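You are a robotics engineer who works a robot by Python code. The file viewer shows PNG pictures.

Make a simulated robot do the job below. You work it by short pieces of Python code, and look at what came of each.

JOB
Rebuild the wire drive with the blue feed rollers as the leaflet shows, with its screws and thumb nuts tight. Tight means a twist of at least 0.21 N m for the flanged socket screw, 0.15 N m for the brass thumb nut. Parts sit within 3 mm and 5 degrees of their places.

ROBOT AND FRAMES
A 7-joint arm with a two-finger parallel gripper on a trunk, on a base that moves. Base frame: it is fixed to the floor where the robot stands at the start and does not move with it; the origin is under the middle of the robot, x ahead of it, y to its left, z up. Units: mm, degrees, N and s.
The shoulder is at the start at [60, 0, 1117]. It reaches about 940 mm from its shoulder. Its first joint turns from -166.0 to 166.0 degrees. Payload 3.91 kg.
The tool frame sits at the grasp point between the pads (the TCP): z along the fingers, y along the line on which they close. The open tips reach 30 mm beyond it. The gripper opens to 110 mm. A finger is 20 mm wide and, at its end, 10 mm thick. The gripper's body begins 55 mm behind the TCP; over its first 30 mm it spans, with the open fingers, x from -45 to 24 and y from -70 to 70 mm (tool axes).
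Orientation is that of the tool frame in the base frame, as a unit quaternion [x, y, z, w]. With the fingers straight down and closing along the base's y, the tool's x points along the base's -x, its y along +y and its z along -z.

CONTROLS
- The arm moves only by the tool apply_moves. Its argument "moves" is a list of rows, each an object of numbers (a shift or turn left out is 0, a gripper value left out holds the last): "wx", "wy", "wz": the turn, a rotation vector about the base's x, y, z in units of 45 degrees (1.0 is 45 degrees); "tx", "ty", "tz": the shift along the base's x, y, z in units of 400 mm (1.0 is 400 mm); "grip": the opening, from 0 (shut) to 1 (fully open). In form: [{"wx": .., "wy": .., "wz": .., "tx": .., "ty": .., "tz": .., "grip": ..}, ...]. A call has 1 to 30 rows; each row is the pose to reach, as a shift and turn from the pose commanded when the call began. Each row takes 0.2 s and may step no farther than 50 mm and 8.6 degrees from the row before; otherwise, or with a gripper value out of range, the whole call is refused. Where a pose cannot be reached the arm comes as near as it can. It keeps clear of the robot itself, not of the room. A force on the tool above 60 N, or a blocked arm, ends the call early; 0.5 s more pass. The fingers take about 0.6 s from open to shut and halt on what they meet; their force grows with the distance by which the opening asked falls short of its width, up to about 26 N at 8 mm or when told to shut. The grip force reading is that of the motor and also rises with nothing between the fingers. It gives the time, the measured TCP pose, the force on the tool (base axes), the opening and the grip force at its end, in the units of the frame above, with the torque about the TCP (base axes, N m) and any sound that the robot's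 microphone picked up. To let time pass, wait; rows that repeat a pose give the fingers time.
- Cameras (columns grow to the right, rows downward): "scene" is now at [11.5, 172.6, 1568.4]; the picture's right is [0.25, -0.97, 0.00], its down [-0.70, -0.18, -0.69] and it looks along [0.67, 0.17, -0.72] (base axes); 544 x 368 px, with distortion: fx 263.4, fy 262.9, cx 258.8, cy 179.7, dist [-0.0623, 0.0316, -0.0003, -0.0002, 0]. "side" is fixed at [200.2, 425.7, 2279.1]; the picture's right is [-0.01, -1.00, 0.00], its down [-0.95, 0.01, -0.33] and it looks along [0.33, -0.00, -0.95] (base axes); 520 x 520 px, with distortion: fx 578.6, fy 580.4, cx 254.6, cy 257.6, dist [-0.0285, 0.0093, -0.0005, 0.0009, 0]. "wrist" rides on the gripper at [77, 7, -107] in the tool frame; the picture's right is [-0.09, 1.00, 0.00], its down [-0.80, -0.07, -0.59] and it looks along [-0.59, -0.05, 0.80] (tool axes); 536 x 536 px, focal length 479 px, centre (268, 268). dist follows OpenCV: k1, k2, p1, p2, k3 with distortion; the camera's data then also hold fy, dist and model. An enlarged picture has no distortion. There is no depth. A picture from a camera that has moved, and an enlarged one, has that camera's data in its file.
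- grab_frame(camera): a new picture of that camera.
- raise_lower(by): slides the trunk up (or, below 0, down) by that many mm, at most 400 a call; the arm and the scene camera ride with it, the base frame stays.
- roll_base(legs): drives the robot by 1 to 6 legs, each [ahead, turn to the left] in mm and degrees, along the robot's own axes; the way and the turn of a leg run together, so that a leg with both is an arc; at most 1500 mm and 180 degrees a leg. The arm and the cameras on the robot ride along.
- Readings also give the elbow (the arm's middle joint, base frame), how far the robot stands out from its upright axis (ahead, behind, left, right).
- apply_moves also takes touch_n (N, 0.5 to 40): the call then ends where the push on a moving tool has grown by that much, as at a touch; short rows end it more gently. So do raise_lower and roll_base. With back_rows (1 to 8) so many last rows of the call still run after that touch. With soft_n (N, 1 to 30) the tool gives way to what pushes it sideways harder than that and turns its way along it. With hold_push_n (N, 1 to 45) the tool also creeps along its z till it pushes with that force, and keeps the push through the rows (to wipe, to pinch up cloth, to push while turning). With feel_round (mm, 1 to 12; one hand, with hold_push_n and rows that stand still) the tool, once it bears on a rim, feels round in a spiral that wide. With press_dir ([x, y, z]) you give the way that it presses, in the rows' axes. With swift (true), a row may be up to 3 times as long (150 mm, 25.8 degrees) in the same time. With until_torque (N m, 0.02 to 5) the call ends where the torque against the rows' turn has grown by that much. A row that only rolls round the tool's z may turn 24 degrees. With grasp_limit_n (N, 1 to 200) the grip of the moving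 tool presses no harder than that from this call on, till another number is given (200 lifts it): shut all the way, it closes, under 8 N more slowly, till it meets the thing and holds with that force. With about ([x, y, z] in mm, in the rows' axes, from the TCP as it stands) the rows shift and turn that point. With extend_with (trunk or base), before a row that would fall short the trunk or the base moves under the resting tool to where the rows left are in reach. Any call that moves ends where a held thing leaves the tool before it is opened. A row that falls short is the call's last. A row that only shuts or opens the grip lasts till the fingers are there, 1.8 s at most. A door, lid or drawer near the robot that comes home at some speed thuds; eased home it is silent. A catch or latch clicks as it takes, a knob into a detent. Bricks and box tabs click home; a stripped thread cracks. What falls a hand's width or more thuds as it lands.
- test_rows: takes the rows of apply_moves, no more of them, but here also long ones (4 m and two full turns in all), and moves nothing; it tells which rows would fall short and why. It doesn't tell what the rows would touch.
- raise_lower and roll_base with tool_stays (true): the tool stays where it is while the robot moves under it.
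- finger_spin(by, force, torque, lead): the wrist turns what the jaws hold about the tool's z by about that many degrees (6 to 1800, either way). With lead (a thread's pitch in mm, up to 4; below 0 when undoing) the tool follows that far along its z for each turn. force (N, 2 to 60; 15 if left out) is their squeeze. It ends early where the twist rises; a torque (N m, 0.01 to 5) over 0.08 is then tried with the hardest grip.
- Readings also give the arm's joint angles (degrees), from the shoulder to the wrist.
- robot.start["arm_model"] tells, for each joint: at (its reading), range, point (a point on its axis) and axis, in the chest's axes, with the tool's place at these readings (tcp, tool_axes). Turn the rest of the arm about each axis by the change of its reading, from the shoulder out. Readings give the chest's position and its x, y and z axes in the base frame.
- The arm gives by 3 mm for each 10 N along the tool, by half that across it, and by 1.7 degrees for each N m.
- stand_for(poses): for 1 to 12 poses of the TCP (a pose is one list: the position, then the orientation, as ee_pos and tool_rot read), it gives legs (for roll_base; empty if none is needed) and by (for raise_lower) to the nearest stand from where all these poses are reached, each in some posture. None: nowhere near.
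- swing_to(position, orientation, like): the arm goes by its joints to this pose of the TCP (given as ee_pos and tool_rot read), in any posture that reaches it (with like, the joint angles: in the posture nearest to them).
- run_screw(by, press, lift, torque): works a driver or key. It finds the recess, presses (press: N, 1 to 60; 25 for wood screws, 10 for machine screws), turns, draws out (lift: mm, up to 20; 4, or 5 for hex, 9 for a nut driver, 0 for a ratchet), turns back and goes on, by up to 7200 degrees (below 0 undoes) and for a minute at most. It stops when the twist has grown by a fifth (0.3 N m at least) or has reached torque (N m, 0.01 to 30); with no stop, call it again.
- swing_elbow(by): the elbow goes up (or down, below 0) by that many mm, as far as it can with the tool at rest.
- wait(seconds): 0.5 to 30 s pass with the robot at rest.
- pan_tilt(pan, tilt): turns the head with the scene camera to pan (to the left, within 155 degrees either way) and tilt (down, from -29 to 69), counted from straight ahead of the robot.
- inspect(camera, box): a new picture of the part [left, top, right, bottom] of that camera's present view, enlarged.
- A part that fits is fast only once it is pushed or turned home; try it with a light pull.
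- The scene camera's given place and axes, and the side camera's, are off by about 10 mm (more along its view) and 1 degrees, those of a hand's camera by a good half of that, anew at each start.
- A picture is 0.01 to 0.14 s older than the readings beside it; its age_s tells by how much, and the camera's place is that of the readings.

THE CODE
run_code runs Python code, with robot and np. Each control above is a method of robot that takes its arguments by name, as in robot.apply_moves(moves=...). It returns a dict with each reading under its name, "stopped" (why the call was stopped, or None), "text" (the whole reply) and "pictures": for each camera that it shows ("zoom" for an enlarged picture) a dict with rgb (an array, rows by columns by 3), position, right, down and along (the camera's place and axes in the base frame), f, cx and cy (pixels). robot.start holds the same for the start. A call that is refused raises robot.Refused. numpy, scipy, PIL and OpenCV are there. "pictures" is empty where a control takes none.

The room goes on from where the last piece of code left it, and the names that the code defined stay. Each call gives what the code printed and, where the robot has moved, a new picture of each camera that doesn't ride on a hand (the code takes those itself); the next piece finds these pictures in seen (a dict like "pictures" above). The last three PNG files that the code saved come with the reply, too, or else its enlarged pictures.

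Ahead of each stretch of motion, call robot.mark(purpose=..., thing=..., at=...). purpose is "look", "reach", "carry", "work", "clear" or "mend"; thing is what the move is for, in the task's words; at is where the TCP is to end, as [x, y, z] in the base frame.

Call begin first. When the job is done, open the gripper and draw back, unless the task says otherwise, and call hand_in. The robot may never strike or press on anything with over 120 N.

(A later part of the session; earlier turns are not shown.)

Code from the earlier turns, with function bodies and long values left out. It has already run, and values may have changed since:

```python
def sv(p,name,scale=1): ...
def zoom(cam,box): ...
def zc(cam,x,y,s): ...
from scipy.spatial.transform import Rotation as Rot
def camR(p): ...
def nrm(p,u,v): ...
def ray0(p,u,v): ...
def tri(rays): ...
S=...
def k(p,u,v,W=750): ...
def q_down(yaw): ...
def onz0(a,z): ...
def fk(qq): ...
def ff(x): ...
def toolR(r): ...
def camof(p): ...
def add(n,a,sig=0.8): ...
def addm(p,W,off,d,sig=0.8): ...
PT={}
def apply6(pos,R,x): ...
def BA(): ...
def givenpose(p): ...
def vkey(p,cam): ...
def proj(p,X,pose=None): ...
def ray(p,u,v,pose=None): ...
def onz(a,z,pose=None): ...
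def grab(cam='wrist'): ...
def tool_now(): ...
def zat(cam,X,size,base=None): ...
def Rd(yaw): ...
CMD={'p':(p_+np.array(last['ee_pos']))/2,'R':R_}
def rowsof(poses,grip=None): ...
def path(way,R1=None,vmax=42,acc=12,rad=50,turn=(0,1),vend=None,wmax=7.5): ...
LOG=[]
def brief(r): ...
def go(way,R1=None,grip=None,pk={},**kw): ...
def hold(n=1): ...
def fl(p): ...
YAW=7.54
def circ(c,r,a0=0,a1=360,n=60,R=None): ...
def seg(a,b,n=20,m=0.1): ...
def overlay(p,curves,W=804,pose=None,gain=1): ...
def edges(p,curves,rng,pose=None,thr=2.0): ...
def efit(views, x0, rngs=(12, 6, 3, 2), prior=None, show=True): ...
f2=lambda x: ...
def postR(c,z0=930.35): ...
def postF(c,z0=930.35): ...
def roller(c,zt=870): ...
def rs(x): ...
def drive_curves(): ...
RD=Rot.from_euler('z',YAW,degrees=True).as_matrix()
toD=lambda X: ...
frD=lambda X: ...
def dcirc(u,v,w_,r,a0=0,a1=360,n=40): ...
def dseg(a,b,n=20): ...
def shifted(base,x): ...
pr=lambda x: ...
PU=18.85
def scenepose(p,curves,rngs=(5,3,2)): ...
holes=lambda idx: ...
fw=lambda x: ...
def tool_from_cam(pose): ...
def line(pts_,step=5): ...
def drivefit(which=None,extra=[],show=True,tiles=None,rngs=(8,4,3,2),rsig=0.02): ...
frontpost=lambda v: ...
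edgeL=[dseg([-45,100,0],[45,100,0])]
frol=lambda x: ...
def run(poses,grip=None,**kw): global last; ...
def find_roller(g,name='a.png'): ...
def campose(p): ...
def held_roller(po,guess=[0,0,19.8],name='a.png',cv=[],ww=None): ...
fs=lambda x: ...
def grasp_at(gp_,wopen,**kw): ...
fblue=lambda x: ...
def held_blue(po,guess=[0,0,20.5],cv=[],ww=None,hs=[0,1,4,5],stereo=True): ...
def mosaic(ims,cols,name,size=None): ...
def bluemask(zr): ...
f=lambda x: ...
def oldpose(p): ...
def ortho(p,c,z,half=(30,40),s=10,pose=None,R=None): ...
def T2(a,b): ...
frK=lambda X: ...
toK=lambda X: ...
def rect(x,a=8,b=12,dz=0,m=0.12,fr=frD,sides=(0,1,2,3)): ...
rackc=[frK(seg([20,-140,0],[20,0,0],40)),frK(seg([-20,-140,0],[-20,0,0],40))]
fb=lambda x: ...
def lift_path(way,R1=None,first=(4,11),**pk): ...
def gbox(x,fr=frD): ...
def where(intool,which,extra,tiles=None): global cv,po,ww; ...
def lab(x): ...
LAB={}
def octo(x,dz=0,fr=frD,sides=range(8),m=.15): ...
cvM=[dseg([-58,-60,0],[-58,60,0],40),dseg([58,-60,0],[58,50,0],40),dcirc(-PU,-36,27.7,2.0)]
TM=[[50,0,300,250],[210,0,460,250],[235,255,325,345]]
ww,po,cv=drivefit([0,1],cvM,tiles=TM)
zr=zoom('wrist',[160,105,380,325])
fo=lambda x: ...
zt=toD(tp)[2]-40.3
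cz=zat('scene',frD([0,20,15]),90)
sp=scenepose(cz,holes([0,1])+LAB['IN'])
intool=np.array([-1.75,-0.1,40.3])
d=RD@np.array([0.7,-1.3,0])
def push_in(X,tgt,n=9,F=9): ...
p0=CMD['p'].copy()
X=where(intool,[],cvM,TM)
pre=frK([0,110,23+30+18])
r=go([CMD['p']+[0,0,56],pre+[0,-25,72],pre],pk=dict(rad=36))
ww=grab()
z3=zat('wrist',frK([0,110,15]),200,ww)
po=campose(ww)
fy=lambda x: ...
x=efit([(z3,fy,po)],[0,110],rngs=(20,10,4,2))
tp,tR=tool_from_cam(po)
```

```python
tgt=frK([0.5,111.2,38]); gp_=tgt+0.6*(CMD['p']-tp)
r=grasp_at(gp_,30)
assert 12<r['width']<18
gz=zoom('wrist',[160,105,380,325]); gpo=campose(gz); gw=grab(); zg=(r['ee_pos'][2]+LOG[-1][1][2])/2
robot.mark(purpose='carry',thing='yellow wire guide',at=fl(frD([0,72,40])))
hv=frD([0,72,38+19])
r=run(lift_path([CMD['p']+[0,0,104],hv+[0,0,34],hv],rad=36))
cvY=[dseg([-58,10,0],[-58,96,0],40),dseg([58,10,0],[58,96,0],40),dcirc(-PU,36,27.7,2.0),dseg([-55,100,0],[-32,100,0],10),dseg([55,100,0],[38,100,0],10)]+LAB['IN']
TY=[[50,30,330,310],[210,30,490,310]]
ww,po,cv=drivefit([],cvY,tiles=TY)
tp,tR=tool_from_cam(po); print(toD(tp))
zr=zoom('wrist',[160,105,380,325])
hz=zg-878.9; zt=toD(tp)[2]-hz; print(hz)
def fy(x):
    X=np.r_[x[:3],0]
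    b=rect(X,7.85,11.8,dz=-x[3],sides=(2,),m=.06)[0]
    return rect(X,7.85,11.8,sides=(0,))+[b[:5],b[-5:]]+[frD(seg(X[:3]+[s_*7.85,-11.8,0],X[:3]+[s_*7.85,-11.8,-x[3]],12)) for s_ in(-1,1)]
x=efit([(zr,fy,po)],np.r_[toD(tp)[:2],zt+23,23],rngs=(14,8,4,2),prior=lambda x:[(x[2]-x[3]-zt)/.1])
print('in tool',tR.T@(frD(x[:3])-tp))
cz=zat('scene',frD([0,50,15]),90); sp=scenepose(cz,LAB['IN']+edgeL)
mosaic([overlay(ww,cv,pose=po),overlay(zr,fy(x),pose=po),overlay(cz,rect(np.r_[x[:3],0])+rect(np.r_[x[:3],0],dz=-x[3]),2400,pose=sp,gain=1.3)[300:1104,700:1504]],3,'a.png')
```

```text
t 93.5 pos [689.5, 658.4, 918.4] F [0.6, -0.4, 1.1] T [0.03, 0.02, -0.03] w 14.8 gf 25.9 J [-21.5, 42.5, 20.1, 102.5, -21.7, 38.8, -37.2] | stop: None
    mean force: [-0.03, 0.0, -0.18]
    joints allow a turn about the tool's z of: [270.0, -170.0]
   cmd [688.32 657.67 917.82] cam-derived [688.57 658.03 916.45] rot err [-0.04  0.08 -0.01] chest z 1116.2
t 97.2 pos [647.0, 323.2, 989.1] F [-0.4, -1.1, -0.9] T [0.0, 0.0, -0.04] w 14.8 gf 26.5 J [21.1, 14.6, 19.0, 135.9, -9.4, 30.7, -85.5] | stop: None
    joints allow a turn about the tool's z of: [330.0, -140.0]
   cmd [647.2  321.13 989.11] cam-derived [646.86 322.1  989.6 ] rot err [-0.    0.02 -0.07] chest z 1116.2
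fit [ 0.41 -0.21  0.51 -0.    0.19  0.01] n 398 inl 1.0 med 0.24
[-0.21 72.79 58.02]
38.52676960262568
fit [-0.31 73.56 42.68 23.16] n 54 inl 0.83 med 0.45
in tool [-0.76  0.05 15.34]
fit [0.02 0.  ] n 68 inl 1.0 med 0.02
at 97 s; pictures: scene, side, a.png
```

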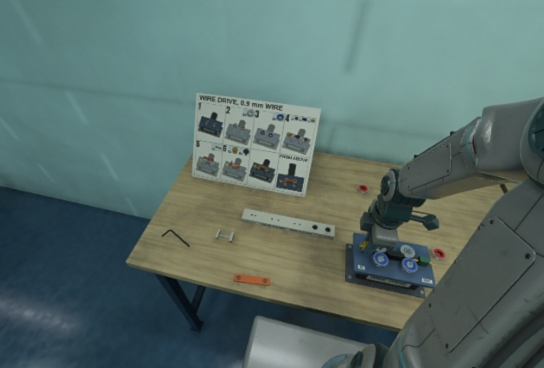

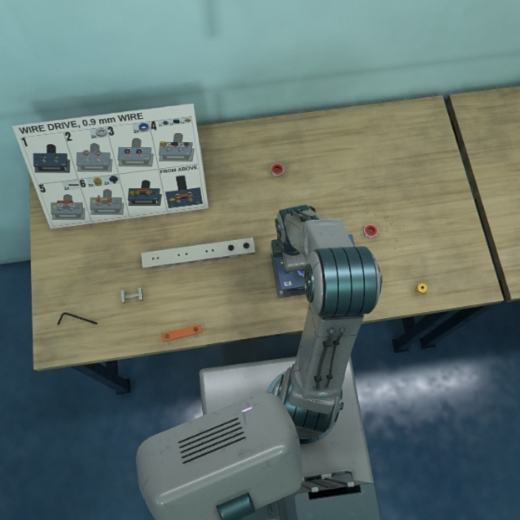

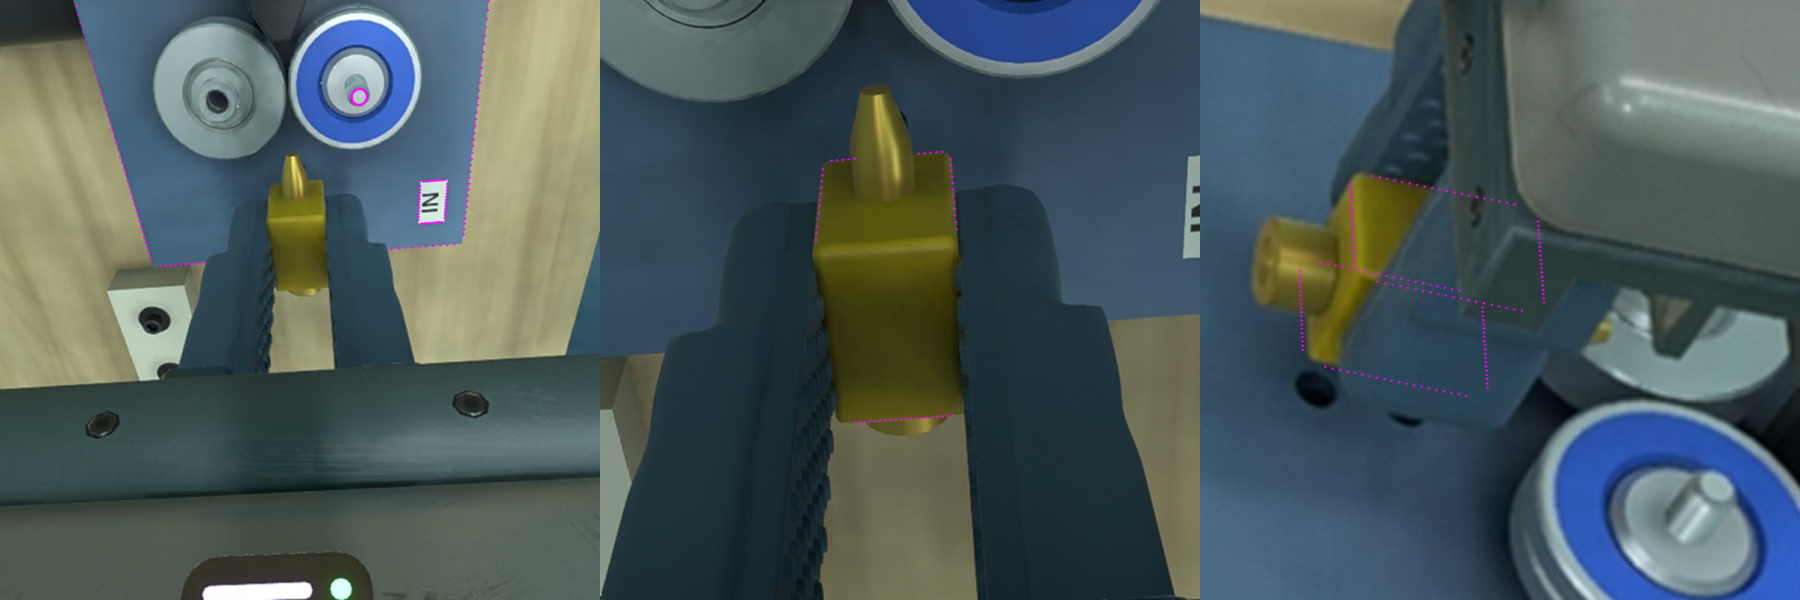

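```python
intool=np.array([-0.55,-0.05,38.4])
d=RD@np.array([-0.3,-1.3,0]); p0=CMD['p'].copy()
r=run(line([p0+d-[0,0,3],p0+d-[0,0,9.5]],4))
X=where(intool,[],cvY,TY)
robot.mark(purpose='work',thing='yellow wire guide',at=fl(frD([0,71.5,38.4])))
r=push_in(X,(0,72))
X=where(intool,[],cvY,TY); mosaic([overlay(ww,cv,pose=po),zat('scene',frD([0,50,15]),90)],2,'a.png',800)
```

```text
t 98.3 pos [646.4, 321.8, 979.2] F [0.0, 0.5, -0.1] T [-0.01, 0.0, 0.0] w 14.8 gf 25.2 J [20.7, 15.9, 18.4, 136.4, -10.4, 29.0, -84.8] | stop: None
    joints allow a turn about the tool's z of: [330.0, -140.0]
   cmd [647.07 319.8  979.61] cam-derived [646.89 321.87 980.01] rot err [-0.07 -0.01 -0.05] chest z 1116.2
fit [-0.34 -1.23  0.88  0.01  0.23 -0.  ] n 402 inl 1.0 med 0.24
part at [-1.23 72.22 10.41] yaw 89.943970772551
e [ 1.23 -0.22  0.  ]
t 100.7 pos [648.2, 321.9, 969.8] F [-0.4, -0.5, 9.3] T [-0.02, 0.03, -0.02] w 14.8 gf 26.0 J [19.8, 17.7, 17.6, 136.4, -11.7, 27.2, -83.4] | stop: None
    mean force: [-0.46, -0.72, 6.08]
    joints allow a turn about the tool's z of: [330.0, -140.0]
    heard: snap
   cmd [648.07 319.76 969.22] cam-derived [648.06 320.62 968.63] rot err [-0.05 -0.03 -0.15] chest z 1116.3
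fit [-0.39  0.15  1.89  0.    0.15  0.09] n 385 inl 0.99 med 0.24
part at [-0.02 72.17  0.03] yaw 89.93485826617604
at 101 s; pictures: scene, side, a.png
```

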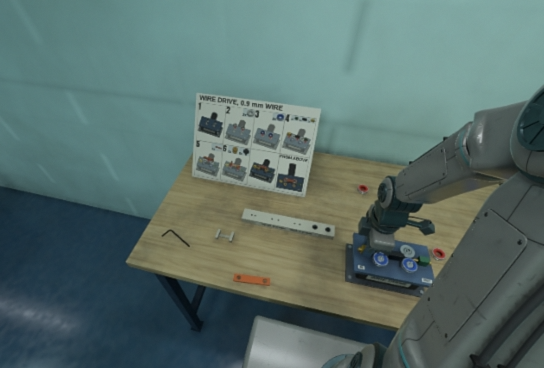

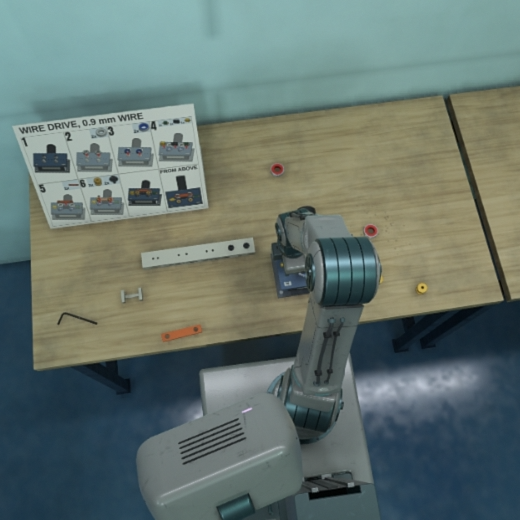

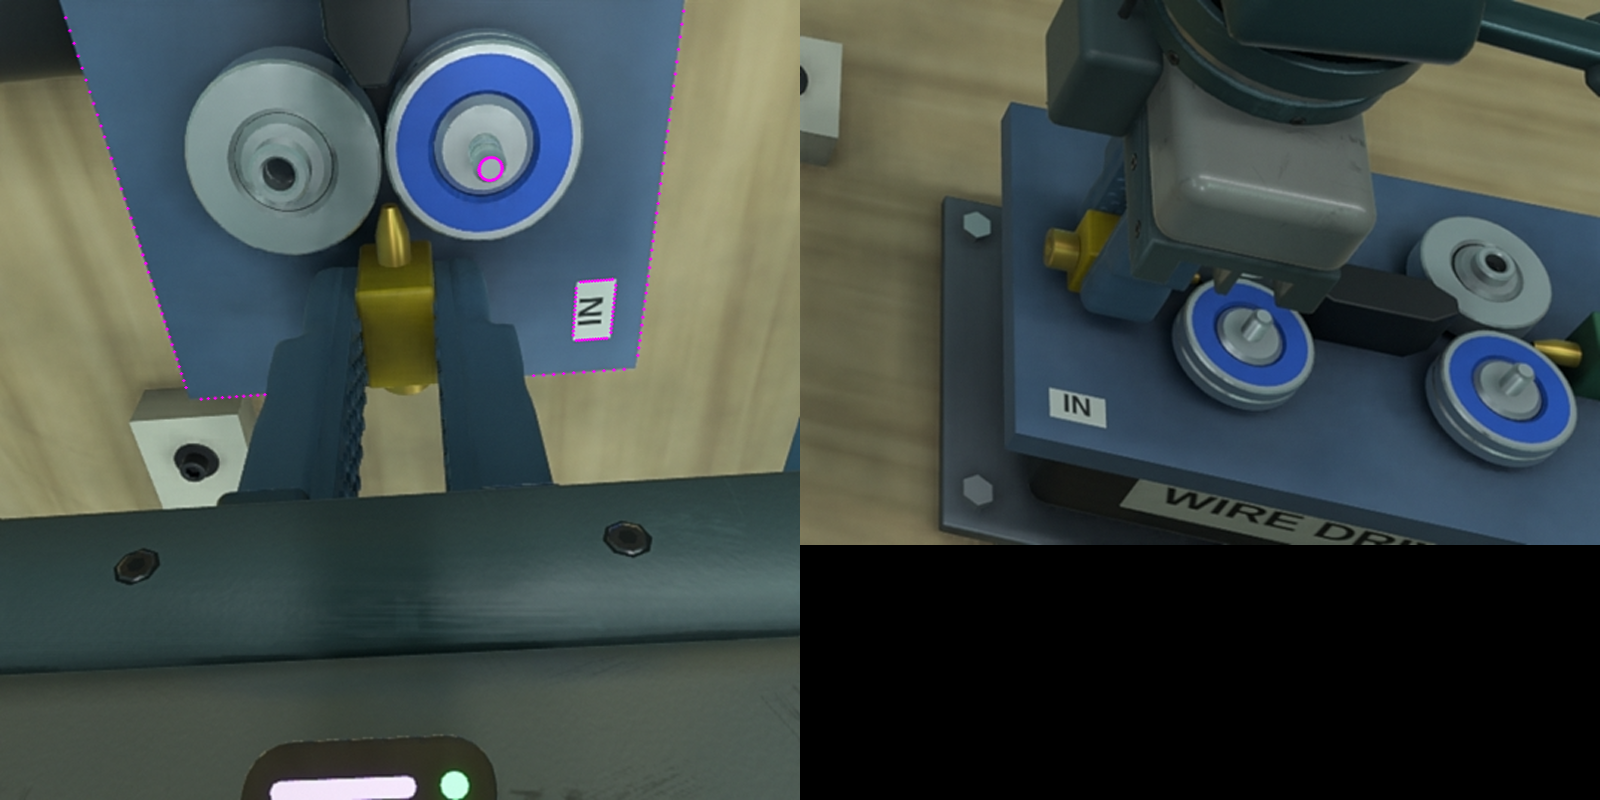

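```python
p0=CMD['p'].copy()
r=run([(p0+[0,0,2.8],CMD['R'])]+[(p0+[0,0,3.8],CMD['R'])]*3)
X=where(intool,[],cvY,TY)
assert X[2]<0.8 and 'pop' not in r['text']
CMD['p']=tool_from_cam(po)[0]-[0,0,1]
bc=(PT['barL']+PT['barR'])/2; e=PT['barL']-PT['barR']; by=np.degrees(np.arctan2(-e[0],e[1])); print(bc,by)
ident=lambda X:X
def barc(x,a=10,b=49,rh=6,fr=ident,sides=(0,1,2,3),hr=(0,360)):
    R=Rot.from_euler('z',x[3],degrees=True).as_matrix()
    return rect(x,a,b,fr=fr,sides=sides,m=.05)+[fr(circ(x[:3]+R@[0,s_*36,0],rh,hr[0],hr[1],30,R)) for s_ in(-1,1)]
cz=zat('scene',bc,90); sz=zat('side',bc,86)
f=lambda x:barc(np.r_[x[:2],865,x[2]],x[3],x[4],x[5],hr=(100,260))
x1=efit([(cz,f,None)],[bc[0],bc[1],by,10,49,6],rngs=(4,3,2))
x2=efit([(S['bar'],f,None)],[bc[0],bc[1],by,10,49,6],rngs=(4,3,2))
mosaic([overlay(cz,f(x1)+rect(np.r_[x1[:2],859,x1[2]],x1[3],x1[4],fr=ident,sides=(1,)),1600)[300:800],overlay(sz,f(x2),1600)[550:1050]],1,'a.png')
Rb=Rd(x1[2]); pre=np.r_[x1[:2],925]-Rb[:,0]*2.5
ps=path([CMD['p']+[0,0,56],pre+[12,-20,95],pre],Rb,rad=36,turn=(.08,.9),wmax=8.3,vmax=36)
print(len(ps),robot.test_rows(moves=rowsof(ps+[(pre-[0,0,36],Rb)],110))['text'])
```

```text
t 101.6 pos [648.2, 321.9, 969.8] F [-0.6, -0.7, 0.3] T [0.0, 0.0, 0.01] w 14.8 gf 25.9 J [19.9, 17.6, 17.7, 136.5, -11.6, 27.2, -83.5] | stop: None
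    mean force: [-0.83, -0.46, 0.38]
    joints allow a turn about the tool's z of: [330.0, -140.0]
   cmd [648.07 319.76 973.02] cam-derived [648.07 320.56 968.67] rot err [-0.02  0.03 -0.16] chest z 1116.1
fit [-0.35  0.19  1.86  0.    0.16  0.08] n 385 inl 0.99 med 0.24
part at [-0.02 72.17  0.04] yaw 89.91902307466182
[496.89 587.82 867.26] 13.431797050617824
fit [497.47 588.29  13.34   9.97  49.97   6.02] n 140 inl 1.0 med 0.04
fit [497.23 587.99  13.39   9.87  49.89   6.06] n 140 inl 1.0 med 0.03
15 every row is in reach
at 102 s; pictures: scene, side, a.png
```

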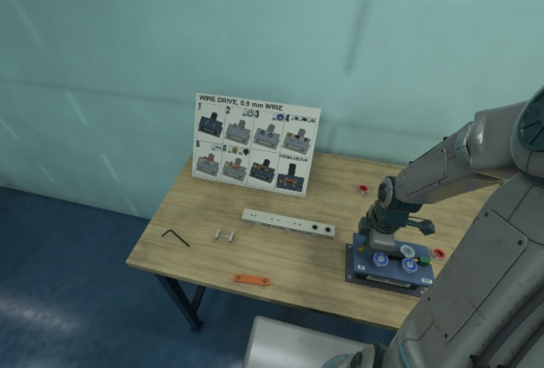

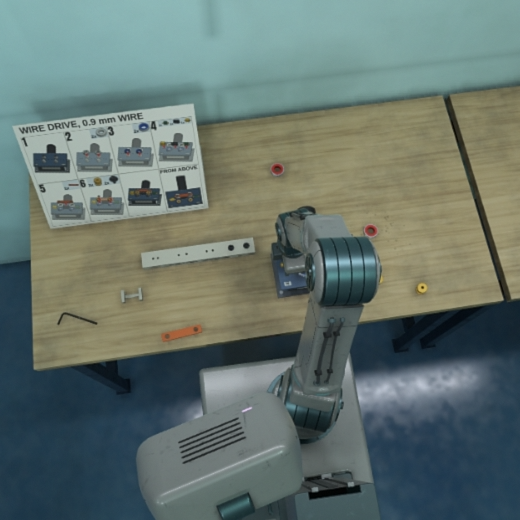

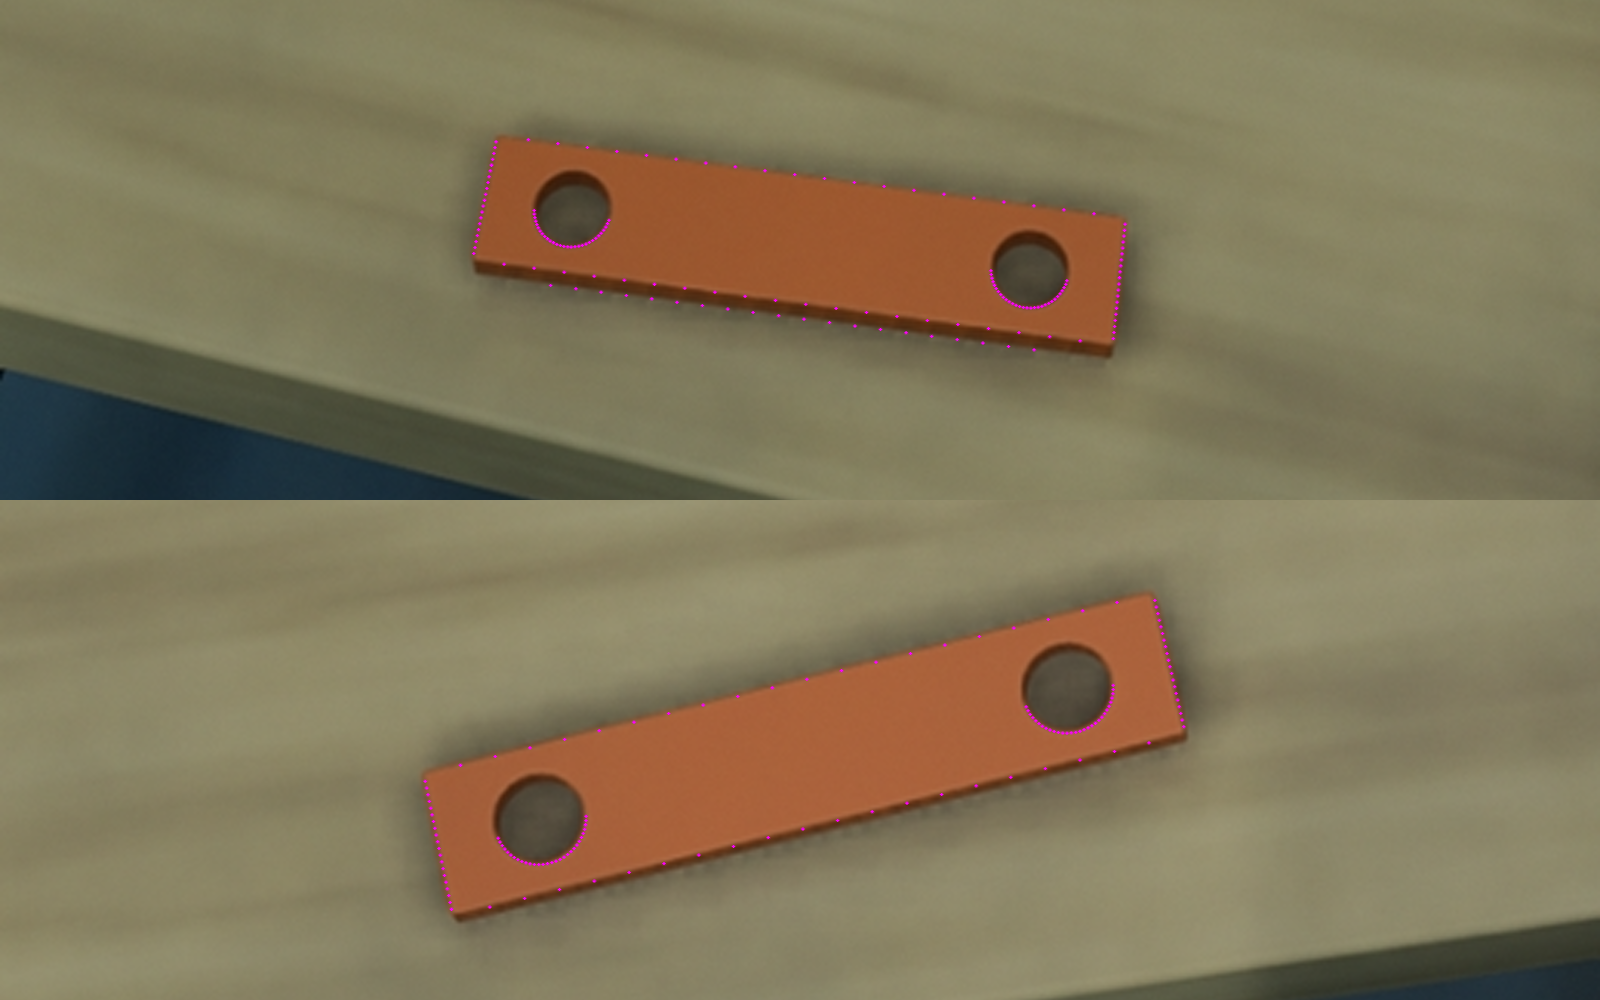

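```python
robot.mark(purpose='clear',thing='yellow wire guide',at=fl(CMD['p']))
r=run(hold(1),30)
robot.mark(purpose='reach',thing='orange bar',at=fl([pre[0],pre[1],890]))
pre[2]=912
ps=path([CMD['p']+[0,0,56],pre+[12,-20,105],pre],Rb,rad=36,turn=(.08,.9),wmax=8.3,vmax=36)
r=run(ps,[30]*3+[110]*(len(ps)-3))
def seebar(x0,fr=ident,po=None,sides=(1,3),rngs=(14,8,4,2)):
    global ww
    ww=grab(); po=po or campose(ww); Z=[zoom('wrist',[70,90,280,300]),zoom('wrist',[260,70,470,280])]
    f=lambda x:barc(x,10,50,6,fr=fr,sides=(3,),hr=(100,260))
    x=efit([(ww,f,po)],x0,rngs=(8,4,2),show=False,prior=lambda x:[(x[2]-x0[2])/.3])
    x=efit([(z,f,po) for z in Z],x,rngs=(5,3,2))
    tp,tR=tool_from_cam(po); it=tR.T@(fr(x[:3])-tp); print('in tool',it,'tool yaw',np.degrees(np.arctan2(-tR[1,0],-tR[0,0])))
    mosaic([overlay(p,barc(x,10,50,6,fr=fr),600,pose=po) for p in [ww]+Z],3,'a.png'); return x,it,tp
xb,it,tp=seebar(np.r_[x1[:2],864.5,x1[2]])
```

```text
t 102.2 pos [648.2, 322.1, 969.8] F [0.1, -0.6, 1.1] T [-0.01, 0.02, 0.01] w 30.1 gf 0.0 J [19.9, 17.6, 17.7, 136.5, -11.7, 27.2, -83.5] | stop: None
    mean force: [-0.3, -0.3, 0.24]
    joints allow a turn about the tool's z of: [330.0, -140.0]
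   cmd [647.3  320.76 969.54] cam-derived [648.04 320.73 968.65] rot err [-0.04  0.03 -0.14] chest z 1116.2
t 105.6 pos [501.0, 589.4, 912.0] F [-0.2, -0.6, -0.2] T [-0.02, -0.05, 0.0] w 109.7 gf 0.0 J [-36.6, 27.1, 14.6, 136.7, -21.5, 18.2, 63.3] | stop: None
    joints allow a turn about the tool's z of: [190.0, -280.0]
   cmd [499.9  588.87 912.  ] cam-derived [499.57 589.72 911.41] rot err [-0.15  0.05 -0.09] chest z 1116.2
fit [497.34 588.79 864.37  13.34] n 82 inl 1.0 med 0.26
in tool [ 2.32 -0.29 47.04] tool yaw 13.25262971570534
at 106 s; pictures: scene, side, a.png
```

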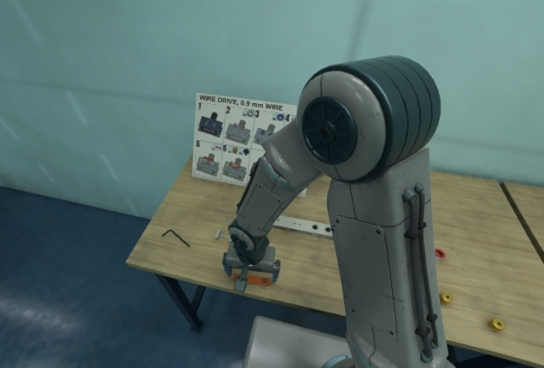

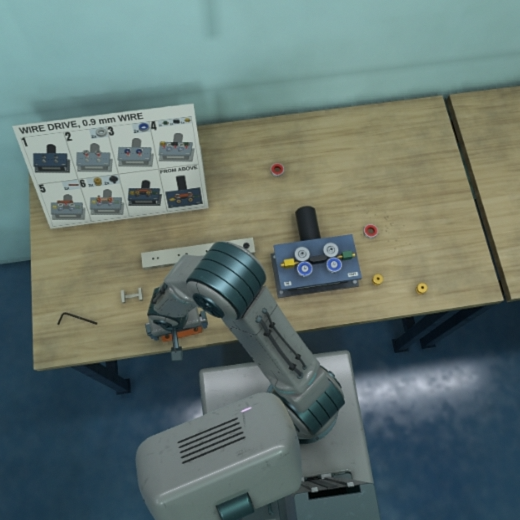

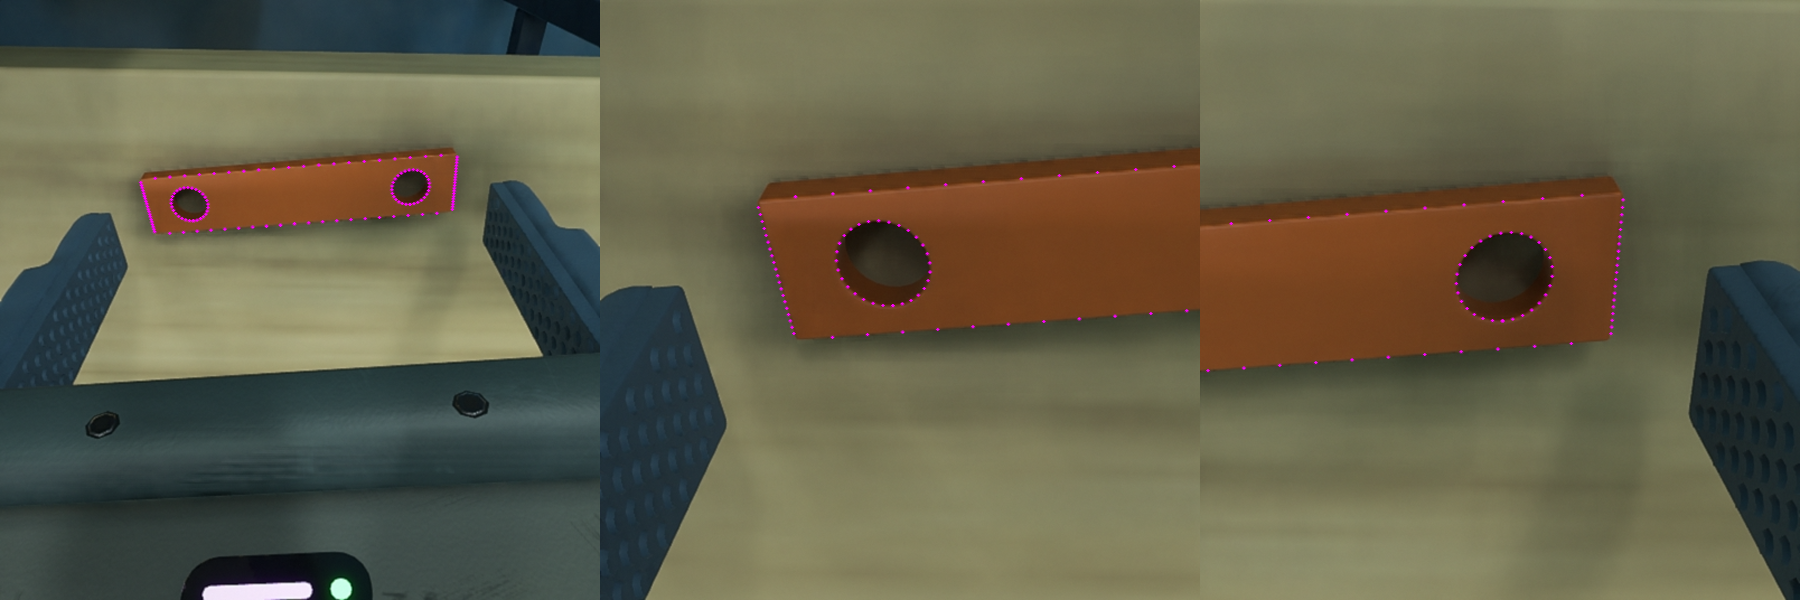

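```python
r=run(line([CMD['p']+[0,-0.3,-21.2]],5),touch_n=5)
xb,it,tp=seebar(xb)
```

```text
t 107.0 pos [500.8, 590.1, 891.2] F [0.4, -1.1, 0.4] T [0.0, -0.04, 0.02] w 109.7 gf 0.0 J [-39.4, 30.5, 11.5, 136.5, -23.2, 14.8, 65.0] | stop: None
    joints allow a turn about the tool's z of: [200.0, -280.0]
   cmd [499.9  588.57 890.8 ] cam-derived [498.99 590.61 890.74] rot err [-0.07  0.18  0.03] chest z 1116.2
fit [496.77 589.22 864.31  13.41] n 81 inl 0.98 med 0.42
in tool [ 2.39 -0.83 26.45] tool yaw 13.367092979394373
at 107 s; pictures: scene, side, a.png
```

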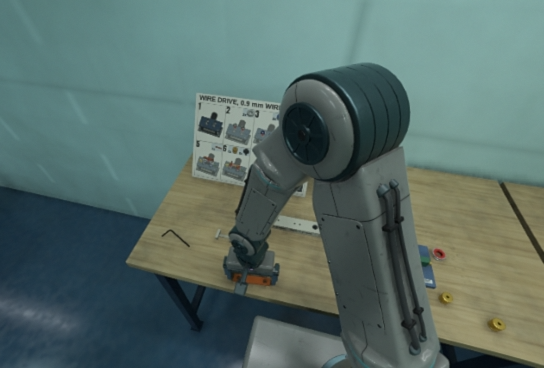

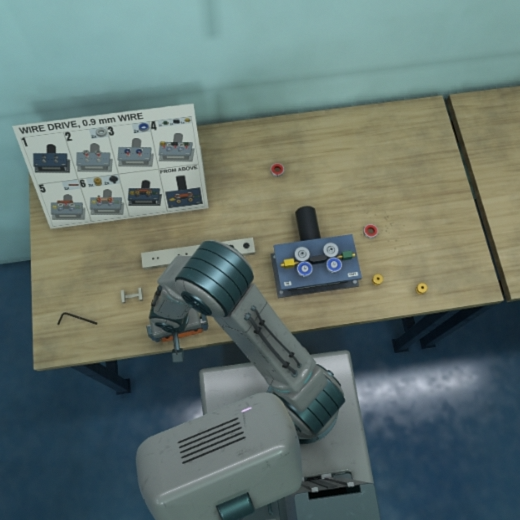

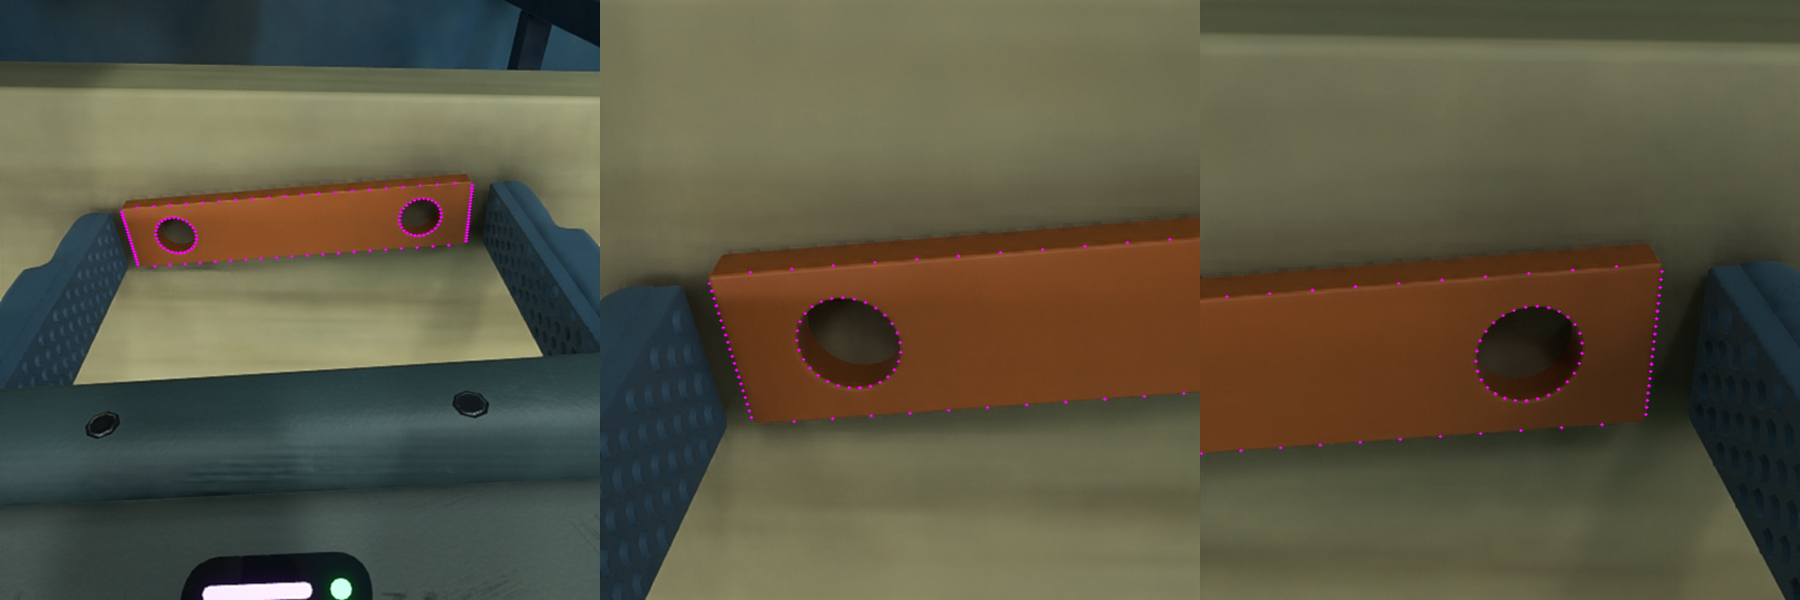

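```python
p1=CMD['p']+[0,0,-0.6]
r=run([(p1,CMD['R'])]*2,[110,0])
assert 96<r['width']<102
xb,it,tp=seebar(xb)
robot.mark(purpose='carry',thing='orange bar',at=fl(frD([PU+2.4,0,47.6])))
hv=frD([PU+2.4,0,60])
r=run(lift_path([CMD['p']+[8,-10,135],hv+[0,0,34],hv],Rd(YAW),first=(6,),rad=40,vmax=36,turn=(.1,.8)))
cvB=[dcirc(-PU,36,27.7,2.0),dcirc(-PU,-36,27.7,2.0),dseg([58,-40,0],[58,40,0],30),dseg([-10,-100,0],[30,-100,0]),dseg([-30,100,0],[30,100,0])]
TB=[[0,0,268,268],[268,0,536,268],[134,100,402,368]]
ww,po,cv=drivefit([],cvB,tiles=TB); sv({'rgb':overlay(ww,cv,pose=po)},'b.png')
tp,tR=tool_from_cam(po)
xb,it,tp=seebar(np.r_[toD(tp+tR@it),0],fr=frD,po=po)
```

```text
t 108.1 pos [500.3, 590.2, 891.0] F [-0.6, -0.7, 1.6] T [0.06, -0.01, 0.06] w 99.0 gf 25.8 J [-39.6, 30.5, 11.4, 136.5, -23.1, 14.8, 65.1] | stop: None
    joints allow a turn about the tool's z of: [200.0, -280.0]
   cmd [499.9  588.57 890.2 ] cam-derived [500.33 590.91 891.62] rot err [-0.13  0.11 -0.04] chest z 1116.2
fit [498.21 590.26 865.49  13.3 ] n 82 inl 0.98 med 0.28
in tool [ 2.15 -0.1  26.14] tool yaw 13.297406021544735
t 112.2 pos [678.7, 252.3, 993.0] F [-0.3, 0.2, -0.2] T [0.04, -0.01, -0.01] w 99.0 gf 26.2 J [18.2, 17.1, 3.6, 129.8, -1.8, 33.1, -14.3] | stop: None
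    joints allow a turn about the tool's z of: [250.0, -220.0]
   cmd [677.71 252.54 992.11] cam-derived [677.96 252.73 992.2 ] rot err [ 0.12  0.08 -0.07] chest z 1116.7
fit [-1.07 -0.99  1.39 -0.07 -0.02  0.07] n 286 inl 0.99 med 0.23
fit [18.25 -0.78 35.34 -0.07] n 82 inl 1.0 med 0.24
in tool [ 2.08 -0.08 26.17] tool yaw 7.542245279347895
at 112 s; pictures: scene, side, b.png, a.png
```

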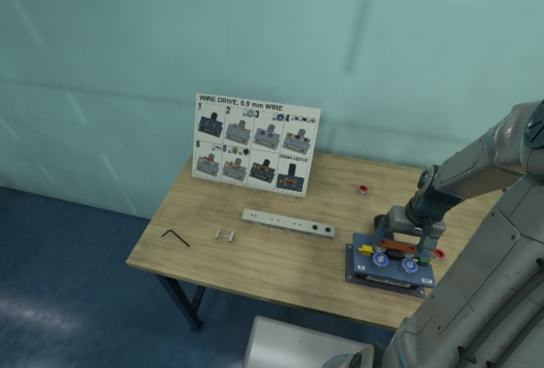

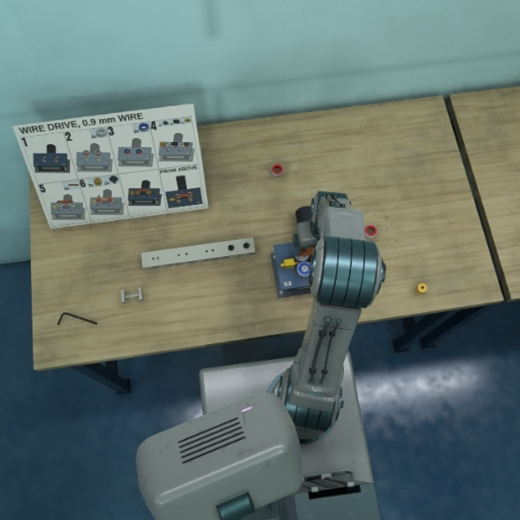

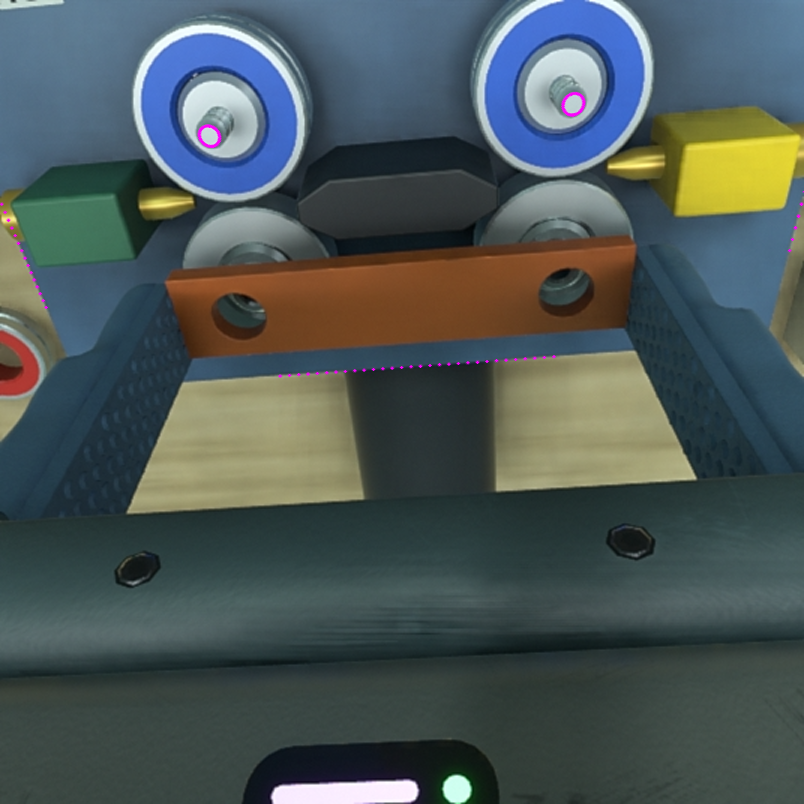

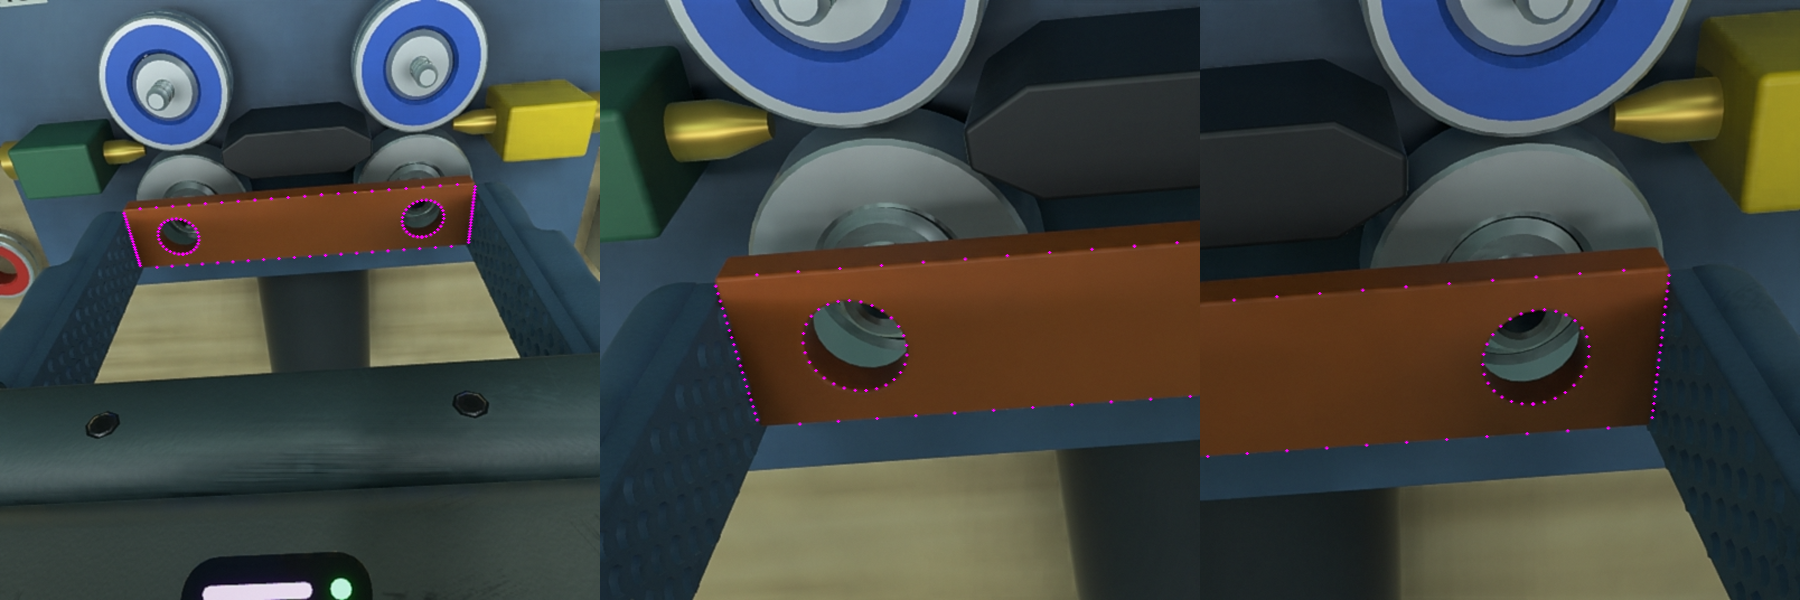

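```python
intool=it.copy()
d=RD@np.array([0.2,0.3,0]); p0=CMD['p'].copy()
r=run(line([p0+d-[0,0,6]],3))
X=where(intool,[],cvB,TB)
r=push_in(X,(PU,0),n=7,F=4)
X=where(intool,[],cvB,TB)
xb,it,tp=seebar(np.r_[X,0],fr=frD,po=po)
```

```text
t 113.2 pos [677.4, 254.7, 988.5] F [0.5, 0.2, -0.4] T [0.0, 0.01, 0.01] w 99.0 gf 25.4 J [17.9, 17.8, 3.5, 130.0, -1.8, 32.3, -14.1] | stop: None
    joints allow a turn about the tool's z of: [250.0, -220.0]
   cmd [677.87 252.87 986.11] cam-derived [678.27 254.2  987.49] rot err [ 0.18  0.02 -0.02] chest z 1116.7
fit [-1.2  -1.02  1.3  -0.12  0.01  0.02] n 280 inl 0.99 med 0.24
part at [18.56  0.46 30.48] yaw -0.001898356345495067
e [ 0.29 -0.46  0.  ]
t 115.0 pos [679.0, 253.4, 978.2] F [-0.4, -0.2, 2.1] T [-0.14, 0.04, -0.02] w 99.0 gf 25.6 J [17.8, 18.9, 3.4, 130.1, -2.1, 31.0, -13.8] | stop: None
    mean force: [-0.04, 0.36, -0.7]
    joints allow a turn about the tool's z of: [250.0, -220.0]
   cmd [678.15 252.53 978.59] cam-derived [677.77 252.96 978.98] rot err [0.02 0.02 0.01] chest z 1117.5
fit [ 0.16 -0.59  1.87  0.    0.01 -0.01] n 266 inl 1.0 med 0.25
part at [19.32 -0.28 22.55] yaw 0.001486923173258603
fit [21.64 -0.38 22.48  0.06] n 55 inl 0.71 med 0.71
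in tool [-0.24 -0.18 26.24] tool yaw 7.541486923173259
at 115 s; pictures: scene, side, a.png
```

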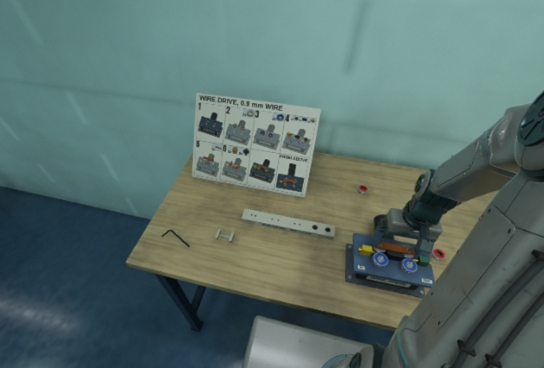

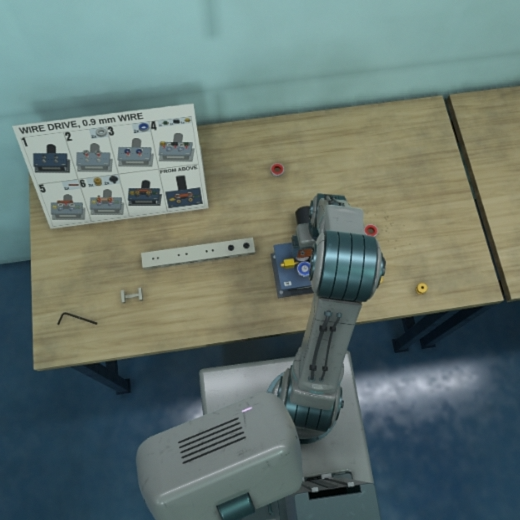

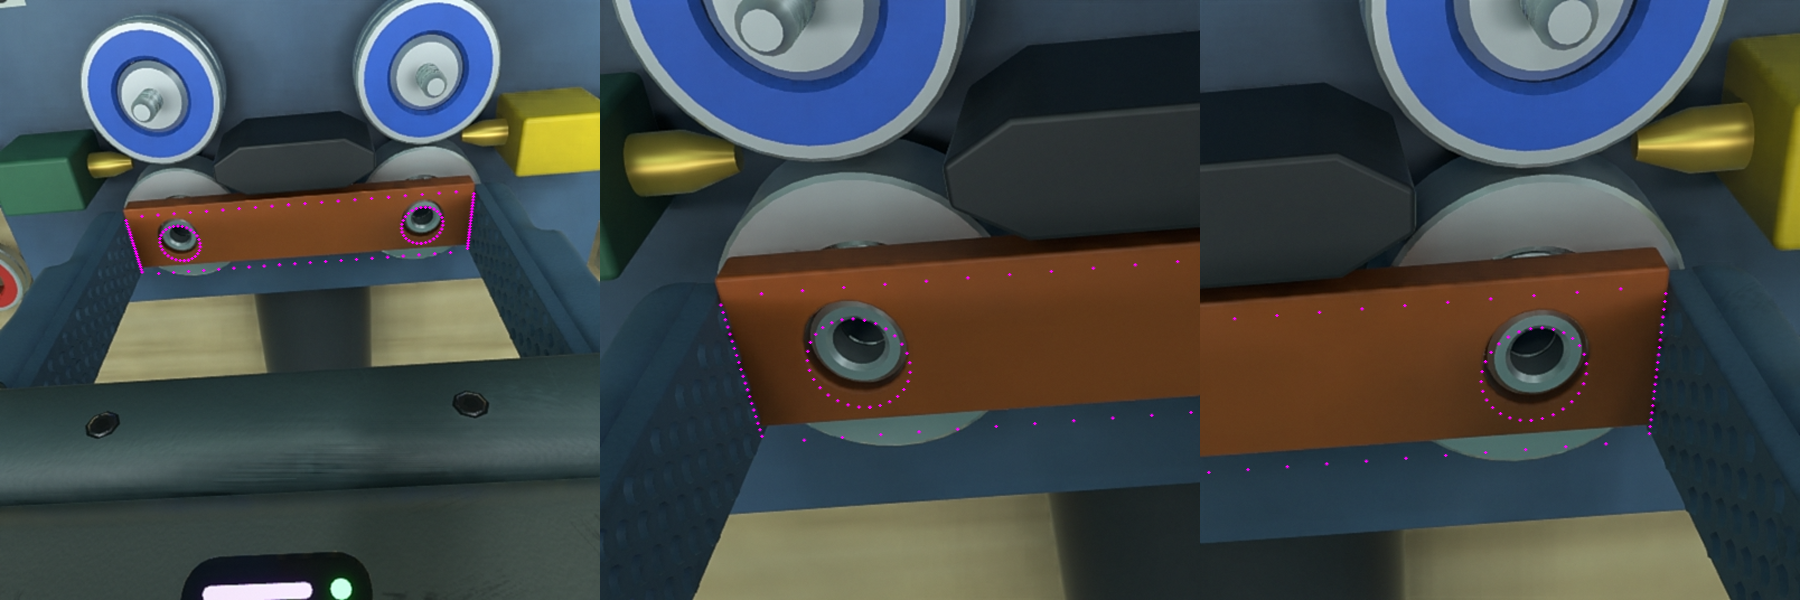

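```python
robot.mark(purpose='work',thing='orange bar',at=fl(CMD['p']))
r=run(hold(4),hold_push_n=7)
X=where(intool,[],cvB,TB)
Z=[zoom('wrist',[110,160,210,260]),zoom('wrist',[328,145,428,245])]
def rp(x): return [dcirc(x[0],s_*36+x[1],x[2],rr) for s_ in(-1,1) for rr in x[3:5]]
x=efit([(z,rp,po) for z in Z],[PU,0,22.5,4.8,3.5],rngs=(8,4,2))
mosaic([overlay(z,rp(x)+barc(np.r_[X,0],10,50,6,fr=frD),pose=po) for z in Z],2,'a.png')
```

```text
t 116.0 pos [679.0, 253.5, 978.1] F [1.2, 0.0, 4.3] T [0.18, 0.04, -0.03] w 99.0 gf 26.2 J [17.6, 19.0, 3.2, 130.1, -2.3, 31.0, -13.6] | stop: None
    mean force: [-0.24, 0.43, 5.59]
    joints allow a turn about the tool's z of: [250.0, -220.0]
   cmd [678.15 252.53 979.26] cam-derived [678.11 253.37 980.43] rot err [-0.18  0.04  0.08] chest z 1117.5
fit [-0.15 -0.77  0.27  0.   -0.   -0.06] n 266 inl 1.0 med 0.24
part at [19.38 -0.22 22.42] yaw 0.024476066554718123
fit [19.19  0.05 22.23  4.91  3.67] n 156 inl 1.0 med 0.24
at 116 s; pictures: scene, side, a.png
```

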